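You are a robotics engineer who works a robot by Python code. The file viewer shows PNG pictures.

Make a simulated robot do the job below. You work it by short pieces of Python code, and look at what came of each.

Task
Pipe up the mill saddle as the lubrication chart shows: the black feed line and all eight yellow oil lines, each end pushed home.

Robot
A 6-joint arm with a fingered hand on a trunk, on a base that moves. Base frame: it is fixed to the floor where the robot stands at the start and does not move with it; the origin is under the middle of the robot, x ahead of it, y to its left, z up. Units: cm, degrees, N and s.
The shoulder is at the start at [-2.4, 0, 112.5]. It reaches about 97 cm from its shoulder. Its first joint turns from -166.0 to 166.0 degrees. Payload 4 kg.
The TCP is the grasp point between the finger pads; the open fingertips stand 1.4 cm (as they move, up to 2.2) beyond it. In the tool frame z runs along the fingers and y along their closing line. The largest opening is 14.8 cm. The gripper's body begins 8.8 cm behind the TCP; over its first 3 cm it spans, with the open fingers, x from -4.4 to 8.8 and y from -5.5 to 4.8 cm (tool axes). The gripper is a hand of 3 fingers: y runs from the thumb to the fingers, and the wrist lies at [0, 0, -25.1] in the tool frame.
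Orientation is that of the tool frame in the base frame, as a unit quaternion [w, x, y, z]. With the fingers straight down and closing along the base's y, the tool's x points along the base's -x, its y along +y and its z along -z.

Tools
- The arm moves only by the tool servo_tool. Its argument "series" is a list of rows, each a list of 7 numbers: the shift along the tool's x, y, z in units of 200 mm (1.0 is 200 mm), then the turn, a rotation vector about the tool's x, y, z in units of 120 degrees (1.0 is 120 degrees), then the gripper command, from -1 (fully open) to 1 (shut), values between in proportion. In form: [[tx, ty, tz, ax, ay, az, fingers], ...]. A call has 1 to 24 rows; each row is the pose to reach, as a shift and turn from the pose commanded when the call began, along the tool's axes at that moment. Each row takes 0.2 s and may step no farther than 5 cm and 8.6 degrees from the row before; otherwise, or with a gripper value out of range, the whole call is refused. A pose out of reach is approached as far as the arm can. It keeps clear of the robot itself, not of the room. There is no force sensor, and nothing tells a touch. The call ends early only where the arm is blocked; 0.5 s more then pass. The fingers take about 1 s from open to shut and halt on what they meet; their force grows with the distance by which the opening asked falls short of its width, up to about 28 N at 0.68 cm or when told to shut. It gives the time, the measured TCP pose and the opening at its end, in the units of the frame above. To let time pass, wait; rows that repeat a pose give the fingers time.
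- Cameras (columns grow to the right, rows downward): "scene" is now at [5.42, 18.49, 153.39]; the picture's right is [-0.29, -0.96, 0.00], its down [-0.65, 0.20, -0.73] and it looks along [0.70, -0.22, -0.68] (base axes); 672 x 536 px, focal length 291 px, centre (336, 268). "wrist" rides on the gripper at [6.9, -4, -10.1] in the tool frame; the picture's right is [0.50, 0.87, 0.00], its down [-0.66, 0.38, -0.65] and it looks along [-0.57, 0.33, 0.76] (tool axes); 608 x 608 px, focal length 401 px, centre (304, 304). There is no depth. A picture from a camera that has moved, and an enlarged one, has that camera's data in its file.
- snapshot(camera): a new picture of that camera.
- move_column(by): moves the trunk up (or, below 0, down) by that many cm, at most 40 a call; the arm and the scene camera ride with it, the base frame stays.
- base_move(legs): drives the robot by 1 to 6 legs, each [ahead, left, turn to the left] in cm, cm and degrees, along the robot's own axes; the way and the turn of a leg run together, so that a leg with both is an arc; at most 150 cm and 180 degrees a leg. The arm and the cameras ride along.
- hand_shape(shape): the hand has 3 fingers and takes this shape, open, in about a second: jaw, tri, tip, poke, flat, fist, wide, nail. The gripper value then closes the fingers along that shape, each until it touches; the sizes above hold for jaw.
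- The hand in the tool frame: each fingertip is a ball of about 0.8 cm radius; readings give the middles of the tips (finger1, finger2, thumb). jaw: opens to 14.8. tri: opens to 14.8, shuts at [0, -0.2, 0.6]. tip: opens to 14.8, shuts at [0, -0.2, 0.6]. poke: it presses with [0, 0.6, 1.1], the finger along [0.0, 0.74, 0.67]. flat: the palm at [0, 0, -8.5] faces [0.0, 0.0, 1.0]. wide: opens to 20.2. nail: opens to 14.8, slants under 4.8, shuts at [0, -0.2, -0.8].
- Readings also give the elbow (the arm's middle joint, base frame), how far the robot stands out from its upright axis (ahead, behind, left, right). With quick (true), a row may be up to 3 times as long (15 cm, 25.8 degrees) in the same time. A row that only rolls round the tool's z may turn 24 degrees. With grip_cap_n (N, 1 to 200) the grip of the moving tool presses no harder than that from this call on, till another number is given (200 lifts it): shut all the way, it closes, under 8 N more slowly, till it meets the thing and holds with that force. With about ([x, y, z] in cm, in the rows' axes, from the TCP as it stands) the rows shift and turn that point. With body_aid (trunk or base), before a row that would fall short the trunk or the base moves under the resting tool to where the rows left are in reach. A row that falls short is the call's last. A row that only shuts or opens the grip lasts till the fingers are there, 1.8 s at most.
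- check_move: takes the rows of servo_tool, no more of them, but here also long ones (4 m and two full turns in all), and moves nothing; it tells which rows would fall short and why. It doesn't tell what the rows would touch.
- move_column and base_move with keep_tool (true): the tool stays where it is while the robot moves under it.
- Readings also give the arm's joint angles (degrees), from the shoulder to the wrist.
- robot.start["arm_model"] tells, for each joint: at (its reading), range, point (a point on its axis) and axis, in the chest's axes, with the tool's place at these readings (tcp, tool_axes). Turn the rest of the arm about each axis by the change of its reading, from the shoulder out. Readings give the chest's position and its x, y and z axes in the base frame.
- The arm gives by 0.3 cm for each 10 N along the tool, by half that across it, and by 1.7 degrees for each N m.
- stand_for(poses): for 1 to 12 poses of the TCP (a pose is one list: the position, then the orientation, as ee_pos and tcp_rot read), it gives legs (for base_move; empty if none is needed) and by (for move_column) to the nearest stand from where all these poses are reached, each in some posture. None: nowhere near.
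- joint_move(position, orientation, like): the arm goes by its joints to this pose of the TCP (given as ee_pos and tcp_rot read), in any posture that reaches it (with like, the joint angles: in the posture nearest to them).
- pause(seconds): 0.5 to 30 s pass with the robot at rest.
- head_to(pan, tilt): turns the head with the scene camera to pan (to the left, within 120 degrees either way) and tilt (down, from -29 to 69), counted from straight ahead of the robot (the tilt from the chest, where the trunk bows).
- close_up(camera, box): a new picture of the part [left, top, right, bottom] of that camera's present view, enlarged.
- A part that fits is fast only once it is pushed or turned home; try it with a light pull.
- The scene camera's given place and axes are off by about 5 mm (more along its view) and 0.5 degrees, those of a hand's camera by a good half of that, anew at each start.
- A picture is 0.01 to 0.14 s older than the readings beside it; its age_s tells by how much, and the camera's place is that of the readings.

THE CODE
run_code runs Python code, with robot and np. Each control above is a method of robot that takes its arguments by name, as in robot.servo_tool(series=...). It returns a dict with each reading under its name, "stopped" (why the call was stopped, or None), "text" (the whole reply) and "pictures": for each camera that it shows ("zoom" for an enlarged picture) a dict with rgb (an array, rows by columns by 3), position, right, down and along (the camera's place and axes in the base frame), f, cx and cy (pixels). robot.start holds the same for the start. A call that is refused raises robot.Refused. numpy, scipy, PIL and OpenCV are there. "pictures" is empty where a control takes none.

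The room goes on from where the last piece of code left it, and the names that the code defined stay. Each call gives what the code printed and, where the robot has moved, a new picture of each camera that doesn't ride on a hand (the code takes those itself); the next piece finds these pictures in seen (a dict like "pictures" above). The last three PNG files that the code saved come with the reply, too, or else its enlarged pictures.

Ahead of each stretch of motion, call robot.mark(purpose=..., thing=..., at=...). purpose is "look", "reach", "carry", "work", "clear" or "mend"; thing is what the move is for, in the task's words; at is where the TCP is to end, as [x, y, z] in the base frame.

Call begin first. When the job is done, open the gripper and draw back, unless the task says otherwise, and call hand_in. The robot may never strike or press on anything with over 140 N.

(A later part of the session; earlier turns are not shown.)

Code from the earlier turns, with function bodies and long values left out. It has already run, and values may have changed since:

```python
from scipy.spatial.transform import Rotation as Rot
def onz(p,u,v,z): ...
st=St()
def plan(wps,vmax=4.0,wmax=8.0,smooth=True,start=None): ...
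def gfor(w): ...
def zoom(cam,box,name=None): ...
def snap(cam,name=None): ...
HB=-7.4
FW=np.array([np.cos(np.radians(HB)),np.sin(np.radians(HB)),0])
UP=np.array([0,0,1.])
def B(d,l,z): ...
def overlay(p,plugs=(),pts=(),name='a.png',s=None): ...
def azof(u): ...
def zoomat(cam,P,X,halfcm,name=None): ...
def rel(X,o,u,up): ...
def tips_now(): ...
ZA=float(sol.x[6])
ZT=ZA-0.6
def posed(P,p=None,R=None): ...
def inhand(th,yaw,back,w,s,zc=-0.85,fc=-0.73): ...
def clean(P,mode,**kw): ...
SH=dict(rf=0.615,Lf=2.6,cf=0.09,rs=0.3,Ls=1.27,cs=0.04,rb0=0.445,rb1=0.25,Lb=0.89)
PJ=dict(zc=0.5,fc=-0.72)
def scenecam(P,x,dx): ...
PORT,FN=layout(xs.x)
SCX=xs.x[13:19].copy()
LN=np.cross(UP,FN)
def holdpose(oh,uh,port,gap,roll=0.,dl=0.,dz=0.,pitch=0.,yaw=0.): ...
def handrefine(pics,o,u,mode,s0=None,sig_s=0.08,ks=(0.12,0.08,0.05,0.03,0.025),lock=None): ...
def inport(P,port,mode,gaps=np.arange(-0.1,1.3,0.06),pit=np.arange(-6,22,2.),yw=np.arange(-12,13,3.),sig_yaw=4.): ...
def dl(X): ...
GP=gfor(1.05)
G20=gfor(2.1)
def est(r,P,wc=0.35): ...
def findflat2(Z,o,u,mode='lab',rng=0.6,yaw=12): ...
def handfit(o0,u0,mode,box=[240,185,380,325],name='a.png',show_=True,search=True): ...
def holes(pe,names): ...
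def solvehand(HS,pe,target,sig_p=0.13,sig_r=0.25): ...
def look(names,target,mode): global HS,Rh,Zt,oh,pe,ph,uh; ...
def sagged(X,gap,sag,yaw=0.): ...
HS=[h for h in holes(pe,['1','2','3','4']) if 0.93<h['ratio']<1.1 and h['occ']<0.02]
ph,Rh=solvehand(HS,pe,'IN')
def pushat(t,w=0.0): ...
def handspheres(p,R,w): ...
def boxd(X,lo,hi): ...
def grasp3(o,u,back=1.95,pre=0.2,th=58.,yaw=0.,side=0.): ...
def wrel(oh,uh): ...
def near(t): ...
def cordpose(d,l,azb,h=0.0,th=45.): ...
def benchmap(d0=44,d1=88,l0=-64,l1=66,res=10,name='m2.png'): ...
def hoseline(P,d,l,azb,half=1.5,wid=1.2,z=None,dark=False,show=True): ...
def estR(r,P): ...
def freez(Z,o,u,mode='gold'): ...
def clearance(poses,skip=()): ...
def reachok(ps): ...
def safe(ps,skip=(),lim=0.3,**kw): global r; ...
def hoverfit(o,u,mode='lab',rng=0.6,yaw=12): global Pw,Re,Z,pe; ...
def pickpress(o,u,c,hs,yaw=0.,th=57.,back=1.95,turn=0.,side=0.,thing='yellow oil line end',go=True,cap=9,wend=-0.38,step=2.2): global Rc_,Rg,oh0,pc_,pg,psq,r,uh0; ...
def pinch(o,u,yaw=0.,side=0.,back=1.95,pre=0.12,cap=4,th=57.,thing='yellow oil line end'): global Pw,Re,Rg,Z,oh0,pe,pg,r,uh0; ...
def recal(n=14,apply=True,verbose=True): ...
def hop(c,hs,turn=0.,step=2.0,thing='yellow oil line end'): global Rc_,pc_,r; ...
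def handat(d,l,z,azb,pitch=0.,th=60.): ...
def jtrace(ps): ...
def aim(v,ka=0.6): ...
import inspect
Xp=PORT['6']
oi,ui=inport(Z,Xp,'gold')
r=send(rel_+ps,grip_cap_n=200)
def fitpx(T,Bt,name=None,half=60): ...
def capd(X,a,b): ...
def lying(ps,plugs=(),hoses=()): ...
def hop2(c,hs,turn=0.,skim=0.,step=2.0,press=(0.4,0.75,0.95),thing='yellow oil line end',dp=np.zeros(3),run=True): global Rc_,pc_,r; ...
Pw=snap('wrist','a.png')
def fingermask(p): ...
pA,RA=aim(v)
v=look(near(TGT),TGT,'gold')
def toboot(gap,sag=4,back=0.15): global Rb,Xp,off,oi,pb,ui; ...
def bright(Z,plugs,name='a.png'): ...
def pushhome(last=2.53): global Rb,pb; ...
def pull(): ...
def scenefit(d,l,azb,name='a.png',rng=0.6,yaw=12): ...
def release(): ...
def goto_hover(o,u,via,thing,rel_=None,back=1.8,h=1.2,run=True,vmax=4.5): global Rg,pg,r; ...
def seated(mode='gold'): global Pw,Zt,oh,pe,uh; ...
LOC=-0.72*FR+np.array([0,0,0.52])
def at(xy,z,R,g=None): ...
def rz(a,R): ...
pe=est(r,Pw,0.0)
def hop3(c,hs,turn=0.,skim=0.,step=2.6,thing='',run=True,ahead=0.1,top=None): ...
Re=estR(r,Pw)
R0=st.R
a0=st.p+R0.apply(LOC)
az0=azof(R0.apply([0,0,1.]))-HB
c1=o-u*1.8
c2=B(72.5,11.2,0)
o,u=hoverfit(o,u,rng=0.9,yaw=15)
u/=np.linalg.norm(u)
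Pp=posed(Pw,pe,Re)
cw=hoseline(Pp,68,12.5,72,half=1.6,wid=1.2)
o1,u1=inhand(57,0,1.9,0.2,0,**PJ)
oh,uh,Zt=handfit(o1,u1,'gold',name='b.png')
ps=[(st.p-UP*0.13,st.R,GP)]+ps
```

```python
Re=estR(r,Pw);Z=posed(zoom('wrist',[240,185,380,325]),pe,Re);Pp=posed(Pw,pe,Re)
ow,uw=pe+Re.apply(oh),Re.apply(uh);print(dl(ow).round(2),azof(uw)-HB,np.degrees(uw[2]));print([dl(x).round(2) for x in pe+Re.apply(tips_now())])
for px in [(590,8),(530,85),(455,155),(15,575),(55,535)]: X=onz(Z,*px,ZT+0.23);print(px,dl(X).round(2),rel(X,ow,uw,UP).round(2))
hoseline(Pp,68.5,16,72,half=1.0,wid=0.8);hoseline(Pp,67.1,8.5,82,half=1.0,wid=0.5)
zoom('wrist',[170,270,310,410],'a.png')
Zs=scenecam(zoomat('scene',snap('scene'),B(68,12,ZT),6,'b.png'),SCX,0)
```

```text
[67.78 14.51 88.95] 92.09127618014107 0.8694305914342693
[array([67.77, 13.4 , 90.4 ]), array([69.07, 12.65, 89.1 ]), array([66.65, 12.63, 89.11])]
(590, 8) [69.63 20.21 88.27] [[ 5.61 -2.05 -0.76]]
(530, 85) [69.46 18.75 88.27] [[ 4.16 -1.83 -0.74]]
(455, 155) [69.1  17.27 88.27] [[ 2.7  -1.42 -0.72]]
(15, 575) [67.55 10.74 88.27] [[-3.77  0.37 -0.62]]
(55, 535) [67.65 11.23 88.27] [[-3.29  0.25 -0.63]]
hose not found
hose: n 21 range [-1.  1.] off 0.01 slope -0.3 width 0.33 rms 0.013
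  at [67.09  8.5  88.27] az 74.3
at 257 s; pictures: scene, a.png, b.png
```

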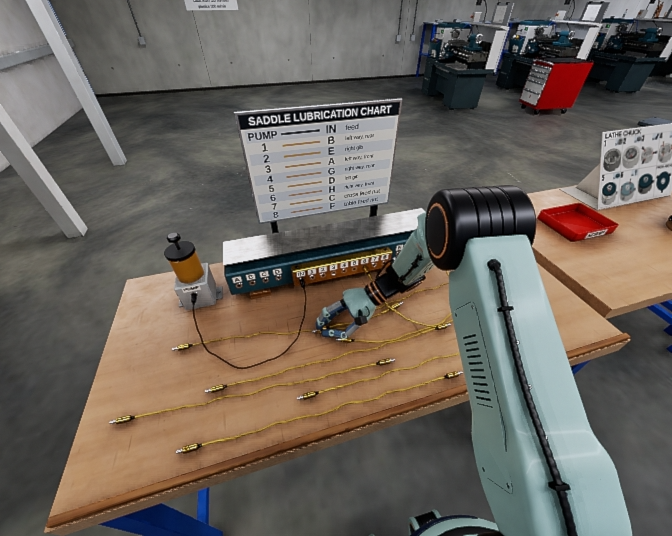

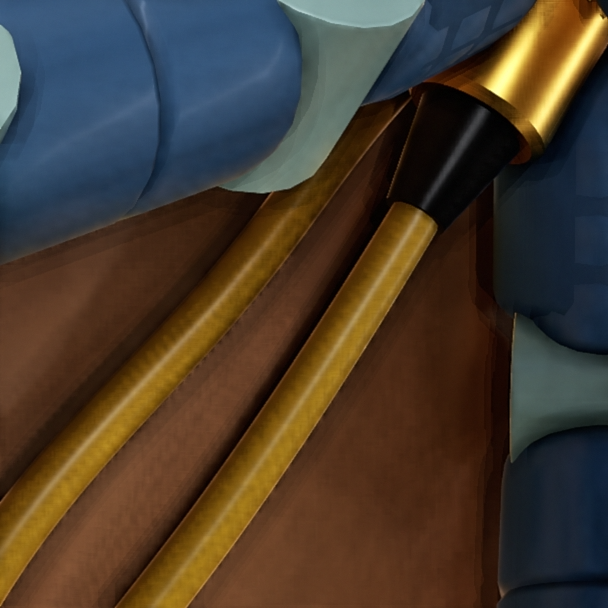

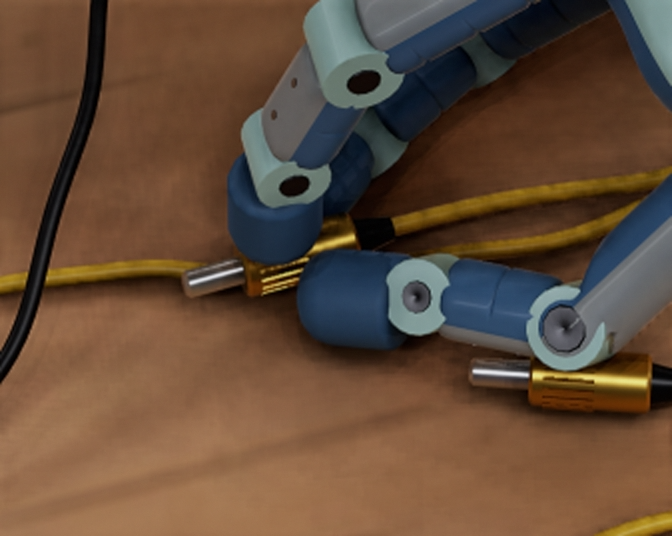

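```python
R0=st.R;a0=st.p+R0.apply(LOC);lft=np.cross(UP,uw);lft/=np.linalg.norm(lft)
R1=Rot.from_rotvec(lft*5,degrees=True)*R0;print(np.degrees(np.arccos(-R1.apply([0,0,1.])[2])))
safe([at(a0,ZT+0.6,R1),at(a0,ZT+0.55,R1)]);seated();Re=estR(r,Pw)
print(dl(pe+Re.apply(oh)).round(2),[dl(x).round(2) for x in pe+Re.apply(tips_now())])
```

```text
52.01063897269327
rows 2 max joint step 4.6 end [  12.   44.   98. -118.  -64.   93.]
clear {}
t 258.0 pos [68.58, 4.08, 89.69] w 1.38 tips [[0.94, 0.49, 0.36], [-0.92, 0.95, 0.51], [-0.04, -1.31, 0.35]] j [11.9, 44.1, 0.0, 97.6, -117.9, -63.7, 93.4] stop None
  err [-0.04  0.1   0.21] [-0.07 -0.25  0.31]
lag [0.04 0.03 0.29]
s0 0.07 th,yaw,back,w,s [56.05 -3.88  1.96 -0.2   0.09] {'good': 89, 'spigot': 30, 'of': 102} [89, 89, 83, 83, 75, 65]
tips rel plug [[-1.08, 0.05, 1.26], [-1.89, -1.19, 0.05], [-1.89, 1.21, -0.16]]
[67.57 14.74 88.95] [array([67.62, 13.76, 90.29]), array([68.85, 12.91, 89.09]), array([66.45, 12.79, 88.98])]
at 258 s; pictures: scene, a.png
```

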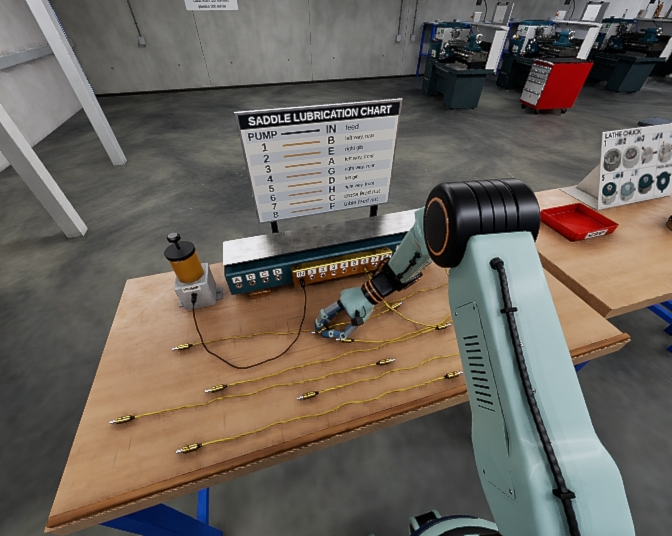

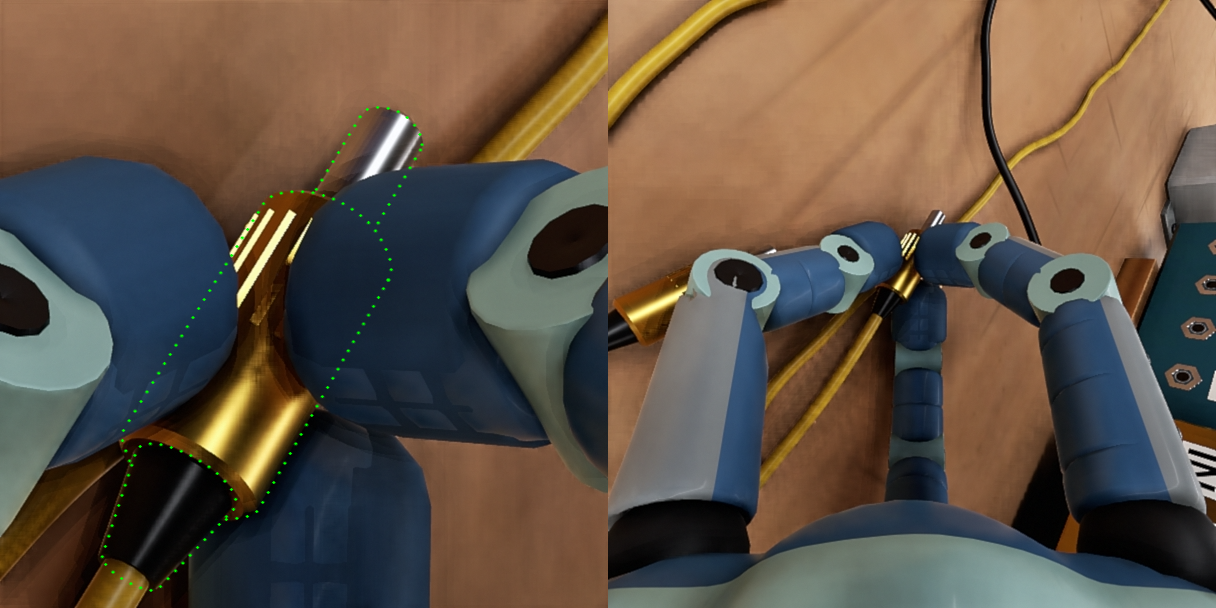

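```python
o5,u5,Zs=scenefit(63.9,9.1,68,name='b.png')
Pp=posed(Pw,pe,Re);Zz=posed(zoom('wrist',[0,225,180,405]),pe,Re);o5w,u5w=findflat2(Zz,o5,u5,'lab',0.45,8);print(dl(o5w).round(2),azof(u5w)-HB);overlay(Zz,[(o5w,u5w)],name='a.png')
```

```text
good [99, 97, 79, 44, 39, 33, 31, 25, 20] score 0.594
[63.53  9.16 88.64] az bench 69.3
good [70, 60, 58, 41, 41, 40, 30, 29, 22] score 0.208
[63.5   9.27 88.65] 69.47752001648206
at 258 s; pictures: b.png, a.png
```

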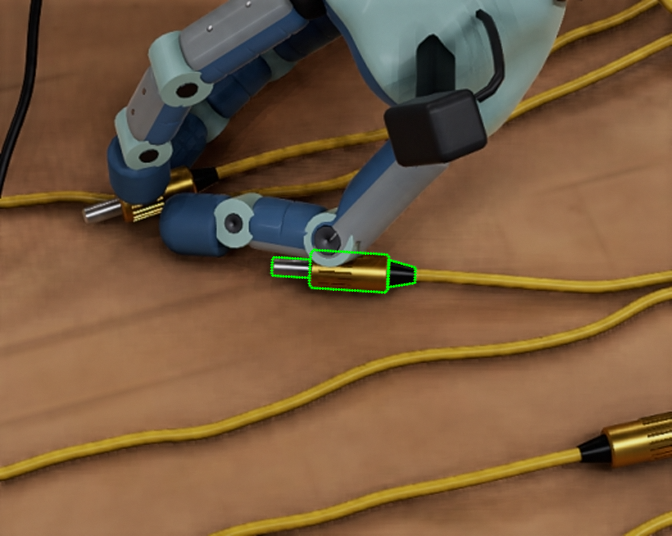

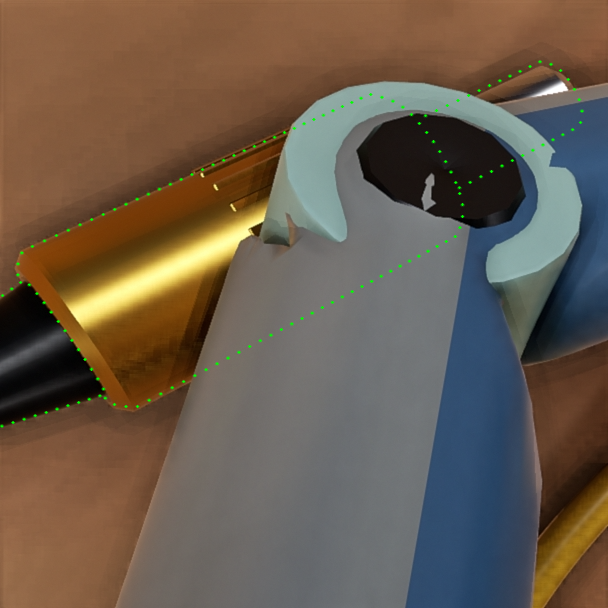

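```python
def hop3(c,hs,turn=0.,skim=0.,step=2.6,thing='',run=True,ahead=0.1,top=None,tilt=0.,settle=0.):
    """put the pinched point of the held plug (oh,uh at true pose pe,Re) over c; tilt>0 = steeper"""
    t=tips_now();uw=Re.apply(uh);pin=oh+uh*(((t[1]+t[2])/2-oh)@uh);a0=st.p+st.R.apply(pin);R0=st.R;lft=np.cross(UP,uw);lft/=np.linalg.norm(lft)
    lag=(pe-st.p)*0.5;lag[2]=0;D=c+Rot.from_euler('z',turn,degrees=True).apply(uw)*ahead-lag-a0;D[2]=0;L=np.linalg.norm(D)
    z0=(st.p+R0.apply(LOC))[2]-ZT;top=top or hs+1.35;end=hs+0.15;rows=[(0,z0-settle)] if settle else []
    if skim>0:
        n=int(np.ceil(skim/step));rows+=[(skim*(k+1)/n*(0.8 if k<n-1 else 1),z0+0.2) for k in range(n)]
    rows+=[(skim+(0.25 if skim else 0),z0+0.65),(skim+0.7,min(top,z0+1.4))]
    n=max(2,int(np.ceil(max((L-skim-0.7)/step,abs(turn)*(1-(skim+0.7)/L)/6))))
    rows+=[(skim+0.7+(L-skim-0.7)*f,top) for f in np.sin(np.linspace(0,1,n+1)[1:]*np.pi/2)**1.5]
    rows+=[(L,hs+0.85),(L,hs+0.42),(L,end)]
    ps=[]
    for s,z in rows:
        R=rz(turn*s/L,Rot.from_rotvec(lft*tilt*s/L,degrees=True)*R0);q=a0+D*s/L-R.apply(pin);q[2]=ZT+z-R.apply(LOC)[2];ps.append((q,R,GP))
    print(np.round(rows,2).tolist())
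    if not run: return ps
    robot.mark(purpose='carry',thing=thing+' (seat it deeper in the fingers)',at=ps[-1][0].tolist());safe(ps)
hop3((o5+o5w)/2-u5*1.3,1.2,turn=-9,tilt=-5,ahead=0,thing='yellow oil line 4-G, first end');seated()
```

```text
[[0.0, 1.2], [0.7, 1.95], [2.81, 2.55], [5.51, 2.55], [6.66, 2.55], [6.66, 2.05], [6.66, 1.62], [6.66, 1.35]]
rows 8 max joint step 4.9 end [  21.   41.  110. -110.  -65.   83.]
clear {}
t 260.1 pos [63.34, -0.28, 90.46] w 1.51 tips [[1.05, 0.59, 0.38], [-1.21, 0.76, 0.49], [-0.02, -1.42, 0.52]] j [21.0, 41.1, 0.0, 110.2, -110.4, -65.6, 83.0] stop None
  err [-0.1  -0.01  0.18] [ 0.16 -0.12 -0.15]
lag [-0.03 -0.14  0.21]
s0 0.05 th,yaw,back,w,s [58.91  2.3   2.11 -0.31  0.07] {'good': 106, 'spigot': 28, 'of': 111} [106, 105, 73, 72, 68, 54]
tips rel plug [[-1.25, -0.01, 1.32], [-2.01, -1.23, -0.34], [-2.18, 1.27, -0.28]]
at 260 s; pictures: scene, a.png
```

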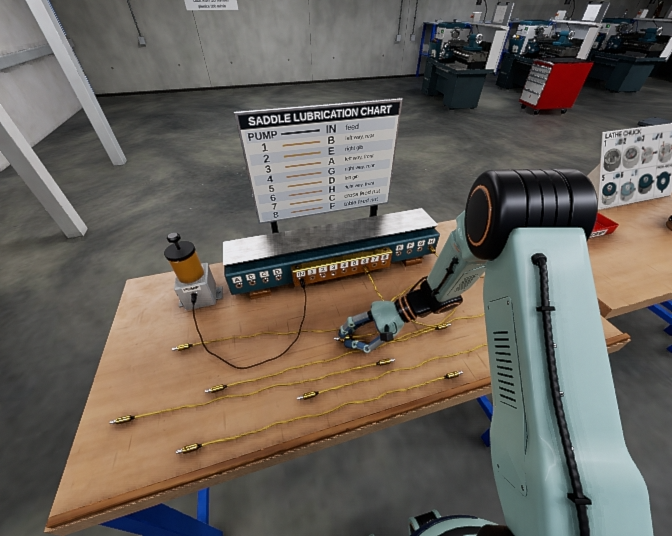

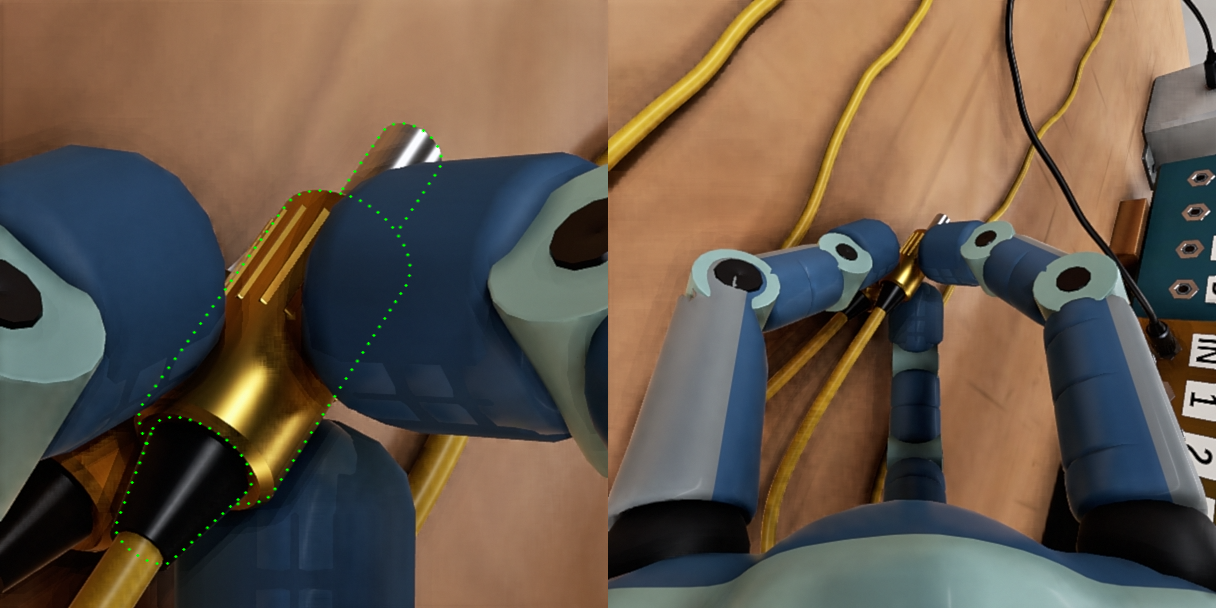

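```python
def hand_at(d,l,z,azb,pitch=0.,th=60.): return handat(d,l,z,azb,pitch,th)
TGT='1'
up_=[(st.p+UP*3,st.R,GP),handat(71,16,99,80,0),handat(73,34,104,80,4),handat(71,48,116,82,14),handat(65,56,134,86,26),handat(61,60,146,88,32)]
ps=plan(up_,vmax=4.5,wmax=7);Q,mx,em=jtrace(ps);print(Q.round(0)[::2],mx,em,len(ps));clearance(ps)
pS,RS=holdpose(oh,uh,PORT[TGT],gap=SH['Ls']+1.0)
dn=[handat(62,55,139,88,28),handat(64,40,126,80,20),handat(67,25,112,58,10),handat(72,15,100,25,3),(pS-FN*4+UP*0.5,RS,GP),(pS,RS,GP)]
ps2=plan(dn,vmax=4.0,wmax=7,start=ps[-1]);Q,mx,em=jtrace(ps+ps2);print(Q.round(0)[len(ps)::2],mx,em,len(ps2));clearance(ps2)
```

```text
[[  21.   41.  110. -110.  -66.   83.]
 [  18.   36.  108. -111.  -67.   90.]
 [  11.   35.  100. -108.  -67.  100.]
 [   2.   34.   99. -103.  -64.  105.]
 [  -7.   34.   96.  -98.  -59.  109.]
 [ -14.   31.   93.  -94.  -57.  113.]
 [ -20.   30.   89.  -90.  -56.  118.]
 [ -24.   26.   87.  -88.  -55.  122.]
 [ -29.   23.   83.  -86.  -55.  127.]
 [ -33.   20.   77.  -86.  -53.  134.]
 [ -37.   19.   70.  -88.  -51.  141.]] 5.240271647883475 7.968660079024578e-14 21
clear {}
[[-37.  19.  69. -88. -51. 143.]
 [-33.  17.  78. -87. -54. 136.]
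 [-27.  14.  90. -86. -58. 129.]
 [-21.  11. 100. -85. -60. 122.]
 [-14.  10. 108. -85. -61. 116.]
 [ -9.   9. 116. -82. -58. 109.]
 [ -4.  10. 123. -77. -55. 101.]
 [ -1.  12. 128. -65. -50.  91.]
 [ -1.  16. 132. -46. -46.  80.]
 [ -3.  22. 132. -24. -45.  68.]
 [ -9.  27. 130.   0. -45.  59.]
 [-10.  32. 123.  11. -42.  54.]] 12.114480892367956 7.968660079024578e-14 23
clear {'plugIN': (1.17, 22, 24), 'manifold': (2.48, 22, 0)}
at 260 s; pictures: none, as the robot has not moved
```

```python
robot.mark(purpose='carry',thing='yellow oil line 1-B (draw it out from under line 6-H)',at=up_[3][0].tolist())
safe(plan(up_[:4],vmax=4.0,wmax=7),grip_cap_n=5)
Pw=snap('wrist','a.png');benchmap()
```

```text
rows 15 max joint step 4.7 end [-21.  30.  88. -89. -55. 119.]
clear {}
t 263.5 pos [76.63, 38.49, 116.68] w 1.32 tips [[0.77, 0.51, 0.36], [-1.2, 0.86, 0.59], [0.03, -1.37, 0.67]] j [-21.5, 30.0, 0.0, 87.8, -88.9, -55.2, 118.4] stop None
  err [ 0.12  0.32 -0.16] [ 0.19 -0.02 -0.01]
at 264 s; pictures: scene, a.png, m2.png
```

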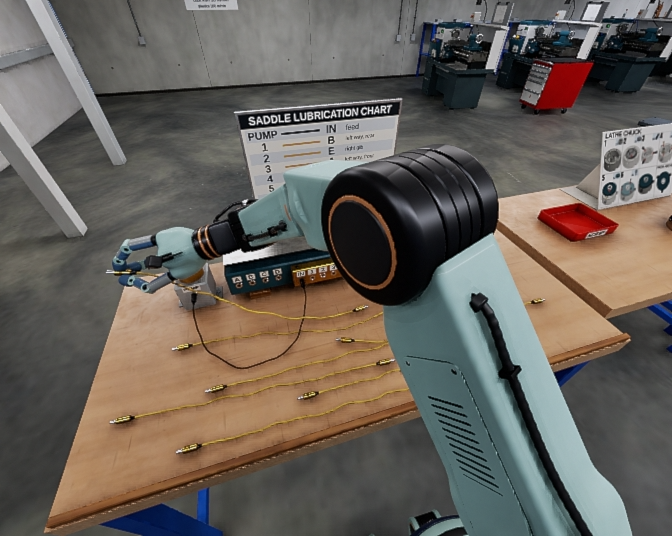

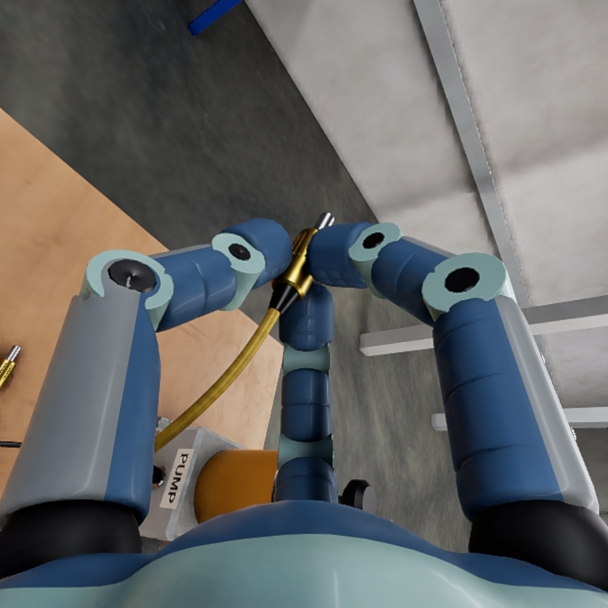

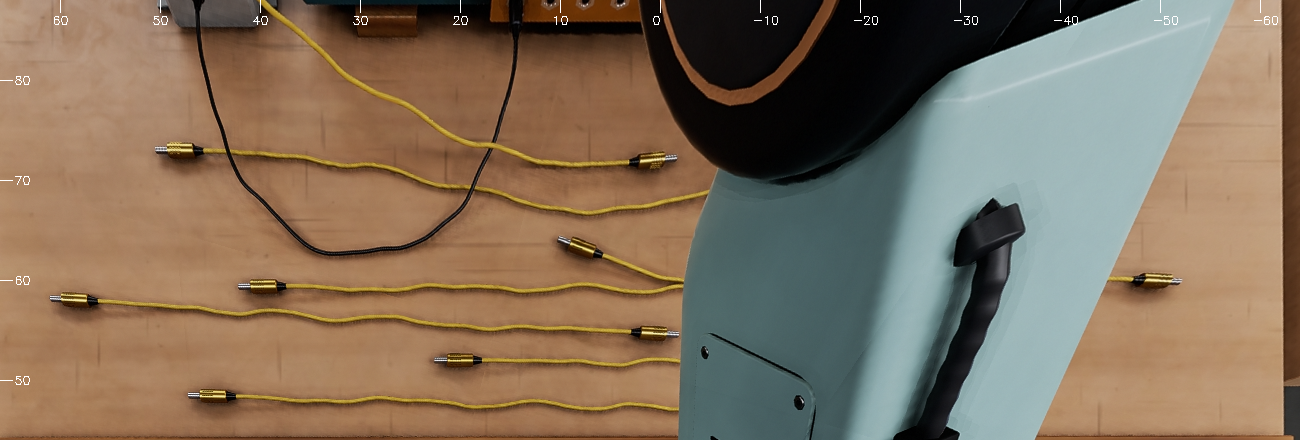

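```python
TGT='B'
o1,u1=oh,uh;oh,uh,Zt=handfit(oh,uh,'gold',name=None)
pS,RS=holdpose(oh,uh,PORT[TGT],gap=SH['Ls']+1.0)
dn=[handat(65,40,108,62,8),handat(68,31,99.5,28,2),(pS-FN*5+UP*0.8,RS,GP),(pS,RS,GP)]
ps=plan(dn,vmax=3.8,wmax=7);Q,mx,em=jtrace(ps);print(Q.round(0)[::2],mx)
robot.mark(purpose='carry',thing='yellow oil line 1-B, end to port B',at=pS.tolist())
safe(ps)
def look2():
    global v
    v=look(near(TGT),TGT,'gold');print('lag',((ph-st.p)@np.c_[FN,LN,UP]).round(2),'width',r['width']);bright(Zt,[(oh,uh)])
look2()
```

```text
s0 0.03 th,yaw,back,w,s [64.04  0.65  2.01 -0.35  0.01] {'good': 77, 'spigot': 26, 'of': 93} [77, 72, 60, 52, 51, 43]
[[-22.  30.  88. -89. -55. 118.]
 [-21.  24. 104. -78. -48. 107.]
 [-22.  18. 120. -59. -43.  90.]
 [-23.  18. 127. -36. -40.  75.]
 [-25.  20. 130. -14. -41.  63.]
 [-28.  25. 129.   8. -43.  53.]
 [-31.  32. 122.  28. -47.  46.]
 [-31.  39. 111.  42. -47.  40.]
 [-29.  42. 105.  41. -44.  38.]] 11.436542051045404
rows 16 max joint step 11.4 end [-29.  42. 105.  41. -44.  38.]
clear {'saddle': (2.53, 15, 0)}
t 267.2 pos [83.77, 18.15, 94.4] w 1.21 tips [[0.77, 0.51, 0.36], [-1.2, 0.86, 0.59], [0.01, -1.28, 0.53]] j [-29.2, 41.9, 0.0, 104.8, 41.4, -43.9, 37.1] stop None
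  err [-0.01  0.07  0.04] [-0.18  0.06  0.15]
[('A', np.float64(1.01)), ('B', np.float64(1.01)), ('D', np.float64(1.01))]
dp [-0.16 -0.01 -0.05] dr [-0.24  0.05  0.13] res [-0.3, -0.0, 0.1, 0.2, 0.2, -0.1]
s0 0.05 th,yaw,back,w,s [70.9   3.16  2.09 -0.33  0.03] {'good': 59, 'spigot': 0, 'of': 72} [59, 59, 53, 52, 47, 30]
tip: depth -1.07 left -0.19 up -0.44 yaw -2.4 pitch -6.8
lag [-0.15 -0.03 -0.02] width 1.21
at 267 s; pictures: scene, a.png
```

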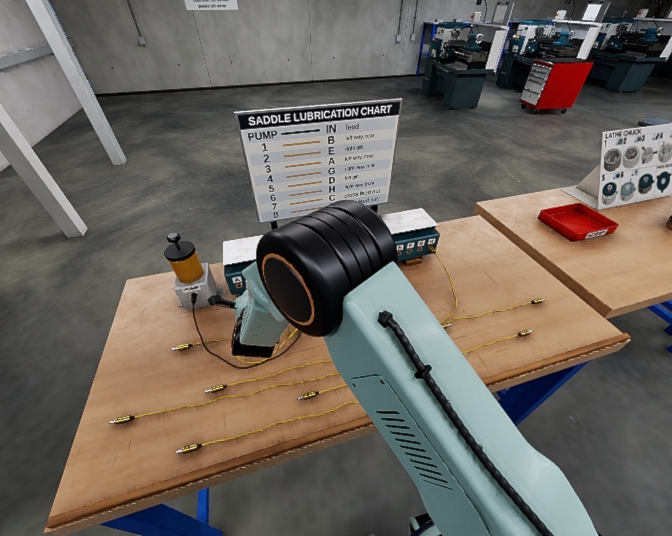

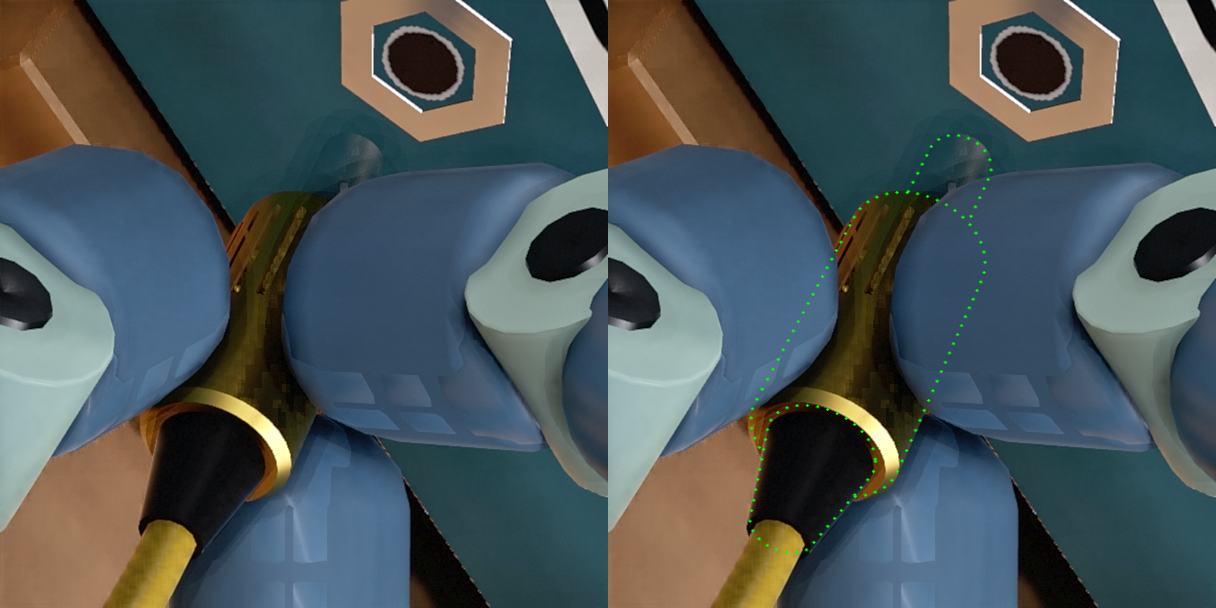

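```python
src=inspect.getsource(handrefine)
src=src.replace("PP=[(clean(P,'lab'),clean(P,mode)) for P in pics]","PP=[(boosted(P),clean(P,mode)) for P in pics]")
def boosted(P):
    q=clean(P,'lab');fm=fingermask(q);a=np.asarray(P['rgb']).astype(float);m=np.median(a[60:200,280:420].max(2))
    k=float(np.clip(150/max(m,1),1,3.0));q=clean(P,'lab');q['rgb']=np.clip(a*k,0,255).astype(np.uint8);q['fm']=fm;return q
exec(src)
look2()
```

```text
[('A', np.float64(1.01)), ('B', np.float64(1.01)), ('D', np.float64(1.01))]
dp [-0.16 -0.01 -0.05] dr [-0.24  0.05  0.14] res [-0.3, -0.0, 0.1, 0.2, 0.2, -0.1]
s0 0.05 th,yaw,back,w,s [70.44  2.87  2.12 -0.31  0.05] {'good': 79, 'spigot': 21, 'of': 92} [79, 78, 62, 57, 56, 56]
tip: depth -1.03 left -0.19 up -0.44 yaw -2.1 pitch -6.4
lag [-0.15 -0.03 -0.01] width 1.21
at 267 s; pictures: scene, a.png
```

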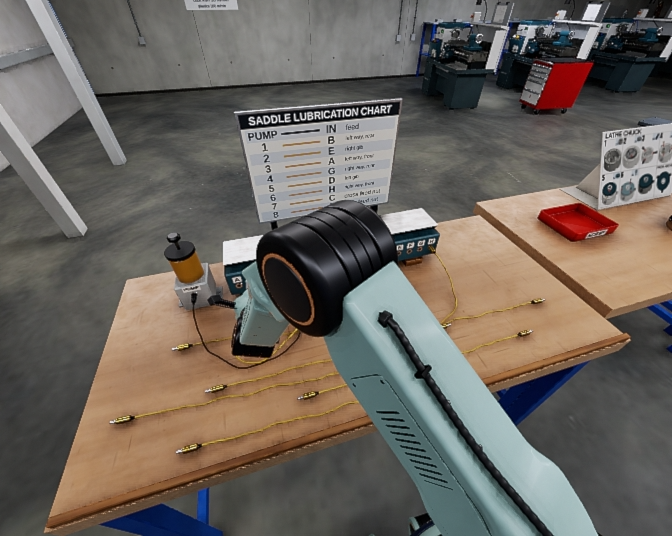

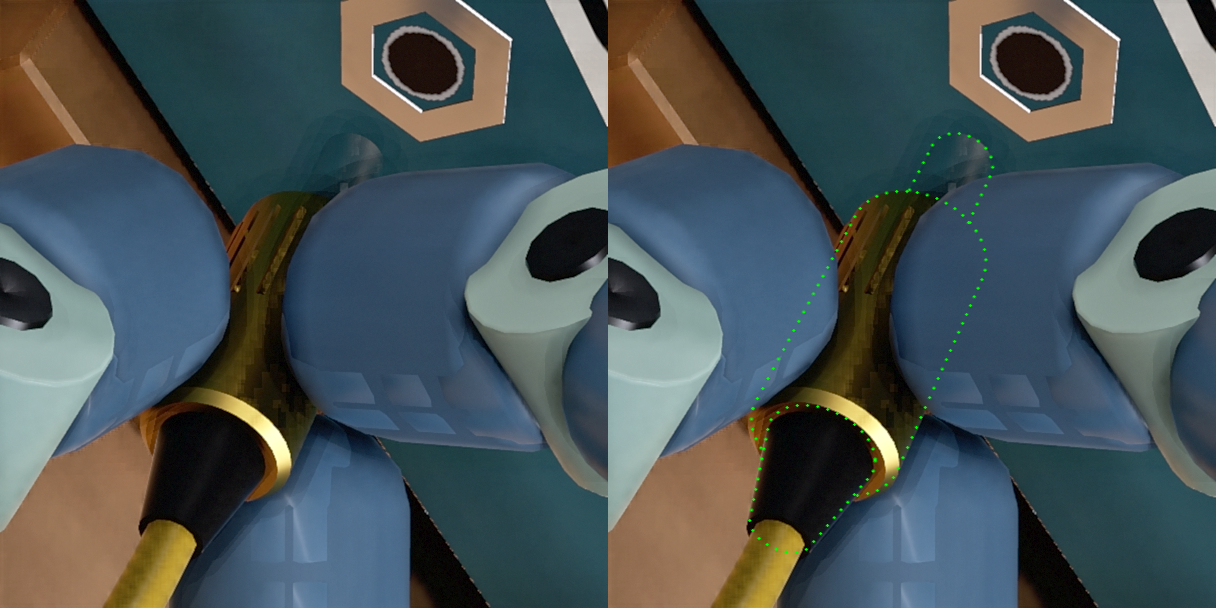

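```python
def enter(ka=0.7):
    global pA,RA
    pA,RA=aim(v,ka)
    robot.mark(purpose='work',thing='yellow oil line end into port '+TGT,at=(pA+FN*1.1).tolist())
    safe([(pA-FN*0.55,RA,GP),(pA-FN*0.15,RA,GP),(pA+FN*0.3,RA,GP)],lim=-0.3);look2()
enter()
```

```text
rows 3 max joint step 5.7 end [-28.  44. 104.  36. -48.  41.]
clear {'saddle': (1.34, 2, 0)}
t 268.3 pos [85.04, 17.94, 94.45] w 1.16 tips [[0.77, 0.51, 0.36], [-1.2, 0.86, 0.59], [0.01, -1.28, 0.53]] j [-28.3, 44.1, 0.0, 104.1, 35.4, -48.8, 41.5] stop None
  err [-0.01 -0.08 -0.07] [ 0.16 -0.08 -0.11]
[('A', np.float64(1.0)), ('D', np.float64(1.01)), ('1', np.float64(1.02))]
dp [-0.25 -0.02 -0.02] dr [ 0.1  -0.02 -0.14] res [-0.0, -0.2, 0.1, 0.3, -0.4, -0.7]
s0 0.08 th,yaw,back,w,s [70.71  3.48  2.15 -0.27  0.06] {'good': 77, 'spigot': 19, 'of': 98} [77, 72, 65, 57, 52, 46]
tip: depth 0.22 left -0.14 up -0.08 yaw -1.5 pitch -2.2
lag [-0.26 -0.11 -0.04] width 1.16
at 268 s; pictures: scene, a.png
```

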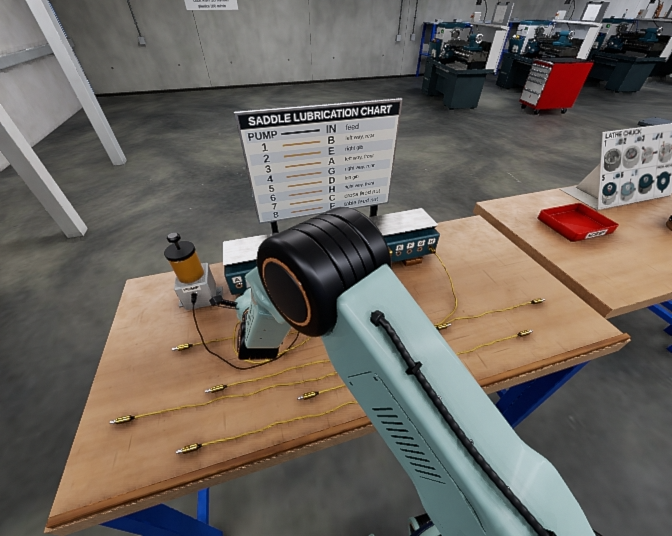

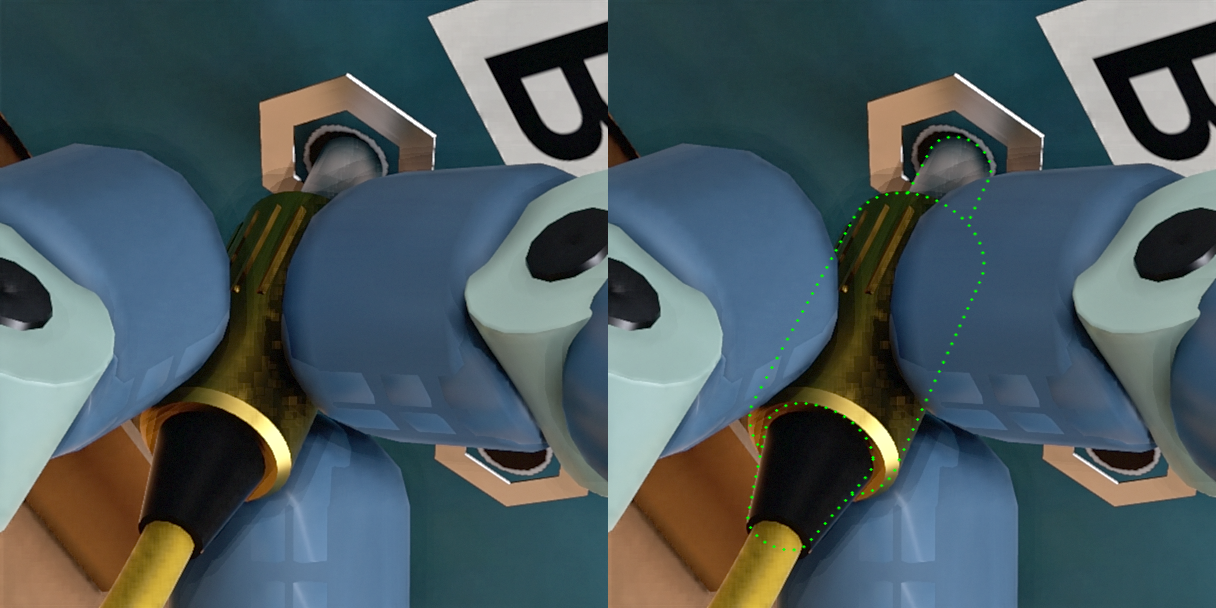

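```python
def feed(k=0.5,to=1.1,cap=8):
    global pA
    pA=pA-(LN*v[1]+UP*v[2])*k
    safe([(pA+FN*0.4,RA,GP),(pA+FN*0.75,RA,GP),(pA+FN*to,RA,GP)],lim=-0.3,grip_cap_n=cap);look2()
feed(to=1.15)
```

```text
rows 3 max joint step 0.8 end [-28.  45. 102.  36. -47.  40.]
clear {'saddle': (0.49, 2, 0), 'table': (2.49, 2, 0)}
t 269.2 pos [85.74, 18.1, 94.68] w 1.15 tips [[0.77, 0.51, 0.36], [-1.11, 0.74, 0.54], [0.01, -1.28, 0.53]] j [-27.9, 44.5, 0.0, 102.6, 35.5, -47.7, 40.8] stop None
  err [-0.16  0.12  0.11] [ 0.1  -0.06 -0.02]
[('A', np.float64(1.01)), ('C', np.float64(1.02)), ('D', np.float64(1.02)), ('1', np.float64(1.02)), ('2', np.float64(1.01))]
dp [-0.22 -0.04 -0.  ] dr [ 0.15 -0.04  0.03] res [-0.1, -0.3, -0.0, 0.4, 0.1, 0.1, -0.3, -0.6, -0.3, -0.7]
s0 -0.00 th,yaw,back,w,s [72.89 -1.67  1.7  -0.21 -0.01] {'good': 66, 'spigot': 12, 'of': 81} [66, 65, 61, 61, 44, 20]
tip: depth 0.55 left 0.27 up -0.09 yaw 3.8 pitch -4.3
lag [-0.33 -0.12  0.05] width 1.15
at 269 s; pictures: scene, a.png
```

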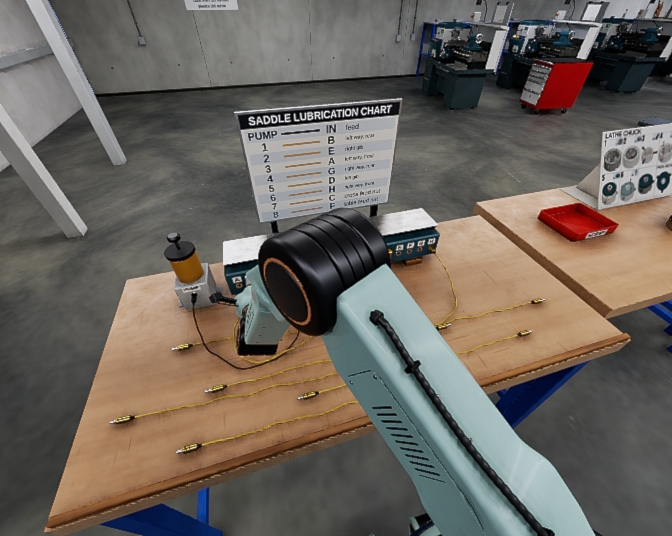

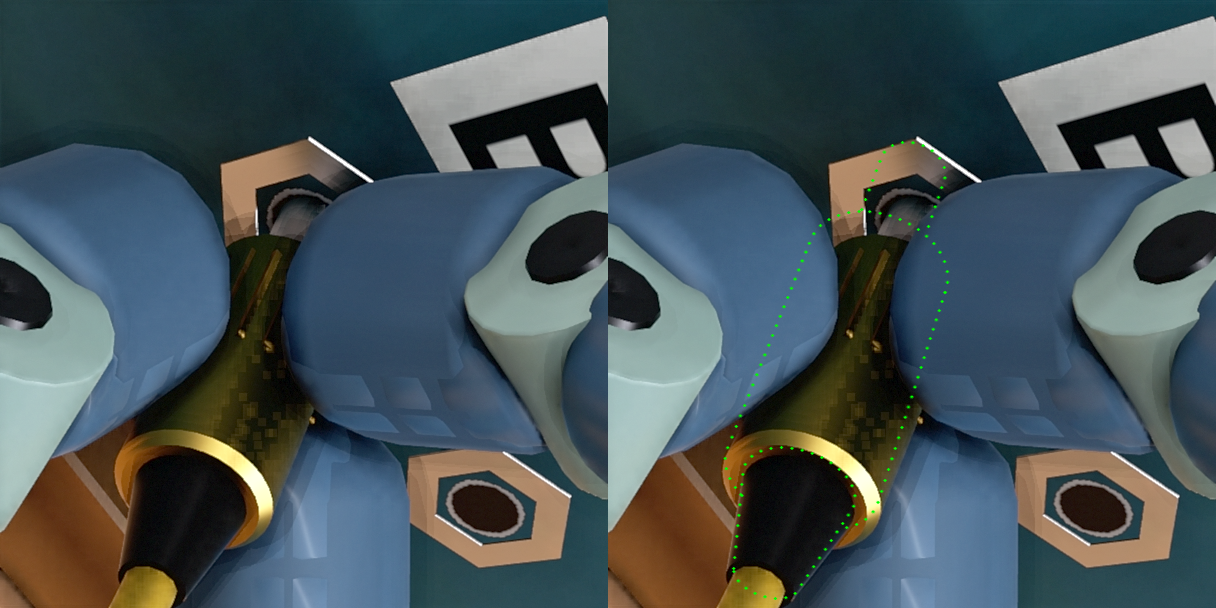

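```python
def gaplook():
    global oi,ui,Z,Xp
    Xp=PORT[TGT];Z=posed(zoom('wrist',[240,185,380,325],None),ph,Rh);oi,ui=inport(Z,Xp,'gold',pit=np.arange(-10,15,2.));bright(Z,[(oi,ui)])
    print('tips',np.round(rel(ph+Rh.apply(tips_now()),oi,ui,UP),2).tolist())
gaplook()
```

```text
gap 0.54 sag -1.2 yaw 2.2 {'n': 172, 'good': 40, 'rms': 0.006756844640072531} 0.142
tips [[-1.41, 0.14, 1.37], [-1.78, -0.99, -0.04], [-1.78, 1.32, -0.14]]
at 269 s; pictures: scene, a.png
```

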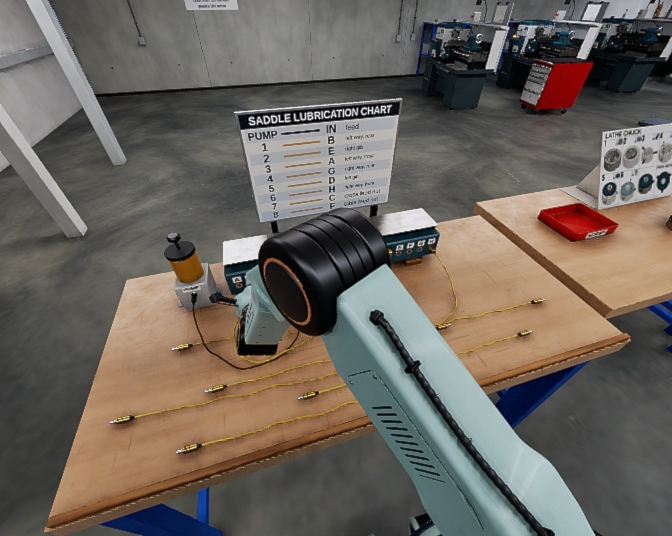

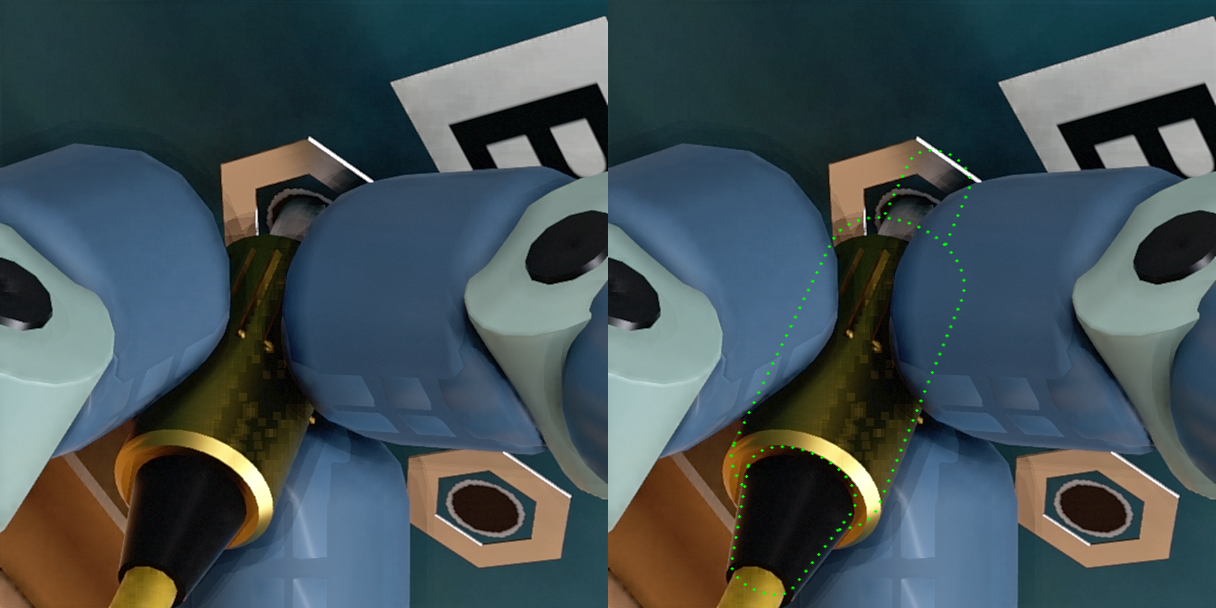

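```python
def gam(P,g=0.55):
    q=clean(P,'lab');fm=fingermask(q);q=clean(P,'lab');q['rgb']=(255*(np.asarray(P['rgb'])/255.)**g).astype(np.uint8);q['fm']=fm;return q
_clean=clean
def clean(P,mode,**kw):
    q={k:P[k] for k in('rgb','position','right','down','along','f','cx','cy')};q['mode']=mode;q['dropblue']=False;q.update(kw)
    if P.get('keepfm'): q['fm']=P['fm'];q['keepfm']=True
    return q
def gaplook(mode='lab'):
    global oi,ui,Z,Xp
    Xp=PORT[TGT];Z=posed(zoom('wrist',[240,185,380,325],None),ph,Rh);q=gam(Z);q['keepfm']=True
    oi,ui=inport(q,Xp,mode,pit=np.arange(-10,15,2.));bright(Z,[(oi,ui)])
    print('tips',np.round(rel(ph+Rh.apply(tips_now()),oi,ui,UP),2).tolist())
gaplook()
```

```text
gap 0.91 sag -5.0 yaw -1.0 {'n': 169, 'good': 46, 'rms': 0.006281435273664021} 0.229
tips [[-1.14, 0.04, 1.22], [-1.35, -1.12, -0.2], [-1.47, 1.18, -0.31]]
at 269 s; pictures: scene, a.png
```

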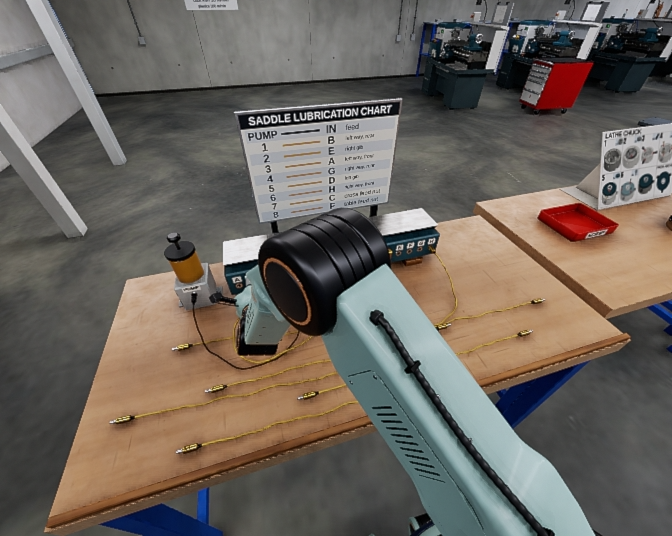

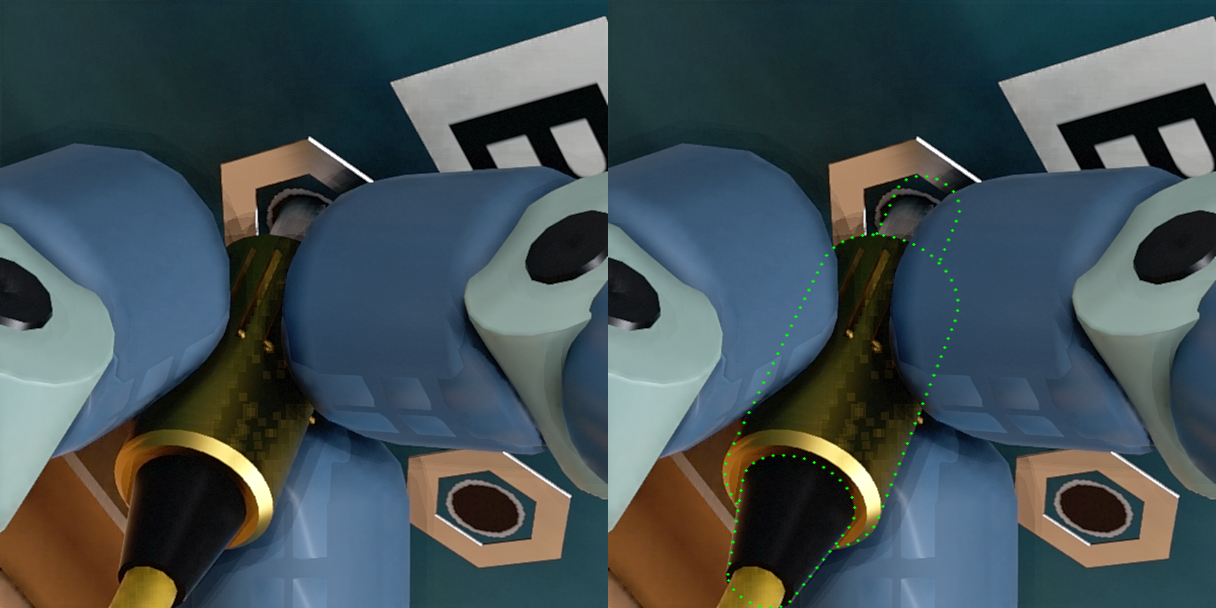

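```python
G09=gfor(0.9);pA=pA-UP*0.22
safe([(pA+FN*1.15,RA,G09),(pA+FN*1.4,RA,G09),(pA+FN*1.65,RA,G09)],lim=-0.5,grip_cap_n=9)
def handlook():
    global ph,Rh,Pw,pe,HS
    Pw=snap('wrist');pe=est(r,Pw,0.0);HS=[h for h in holes(pe,near(TGT)) if 0.93<h['ratio']<1.1 and h['occ']<0.02];ph,Rh=solvehand(HS,pe,TGT)
    print([h['name'] for h in HS],'lag',((ph-st.p)@np.c_[FN,LN,UP]).round(2),'width',r['width'])
handlook();gaplook()
```

```text
rows 3 max joint step 0.5 end [-28.  45. 101.  36. -47.  40.]
clear {'saddle': (0.02, 2, 0), 'table': (2.02, 2, 0)}
t 270.3 pos [86.25, 17.92, 94.45] w 1.19 tips [[0.76, 0.4, 0.24], [-1.03, 0.69, 0.52], [0.02, -1.32, 0.46]] j [-27.7, 45.1, 0.0, 101.5, 35.5, -47.3, 40.5] stop None
  err [-0.15  0.01  0.1 ] [ 0.19 -0.19  0.08]
dp [-0.18  0.   -0.07] dr [ 0.17 -0.04  0.03] res [-0.0, -0.2, -0.1, 0.2, 0.1, 0.2, -0.3, -0.6, -0.3, -0.6]
['A', 'C', 'D', '1', '2'] lag [-0.39 -0.08  0.09] width 1.19
gap 0.82 sag -4.4 yaw -5.7 {'n': 168, 'good': 39, 'rms': 0.006610937638708544} 0.223
tips [[-0.86, -0.01, 1.02], [-0.91, -1.17, -0.29], [-1.29, 1.0, -0.41]]
at 270 s; pictures: scene, a.png
```

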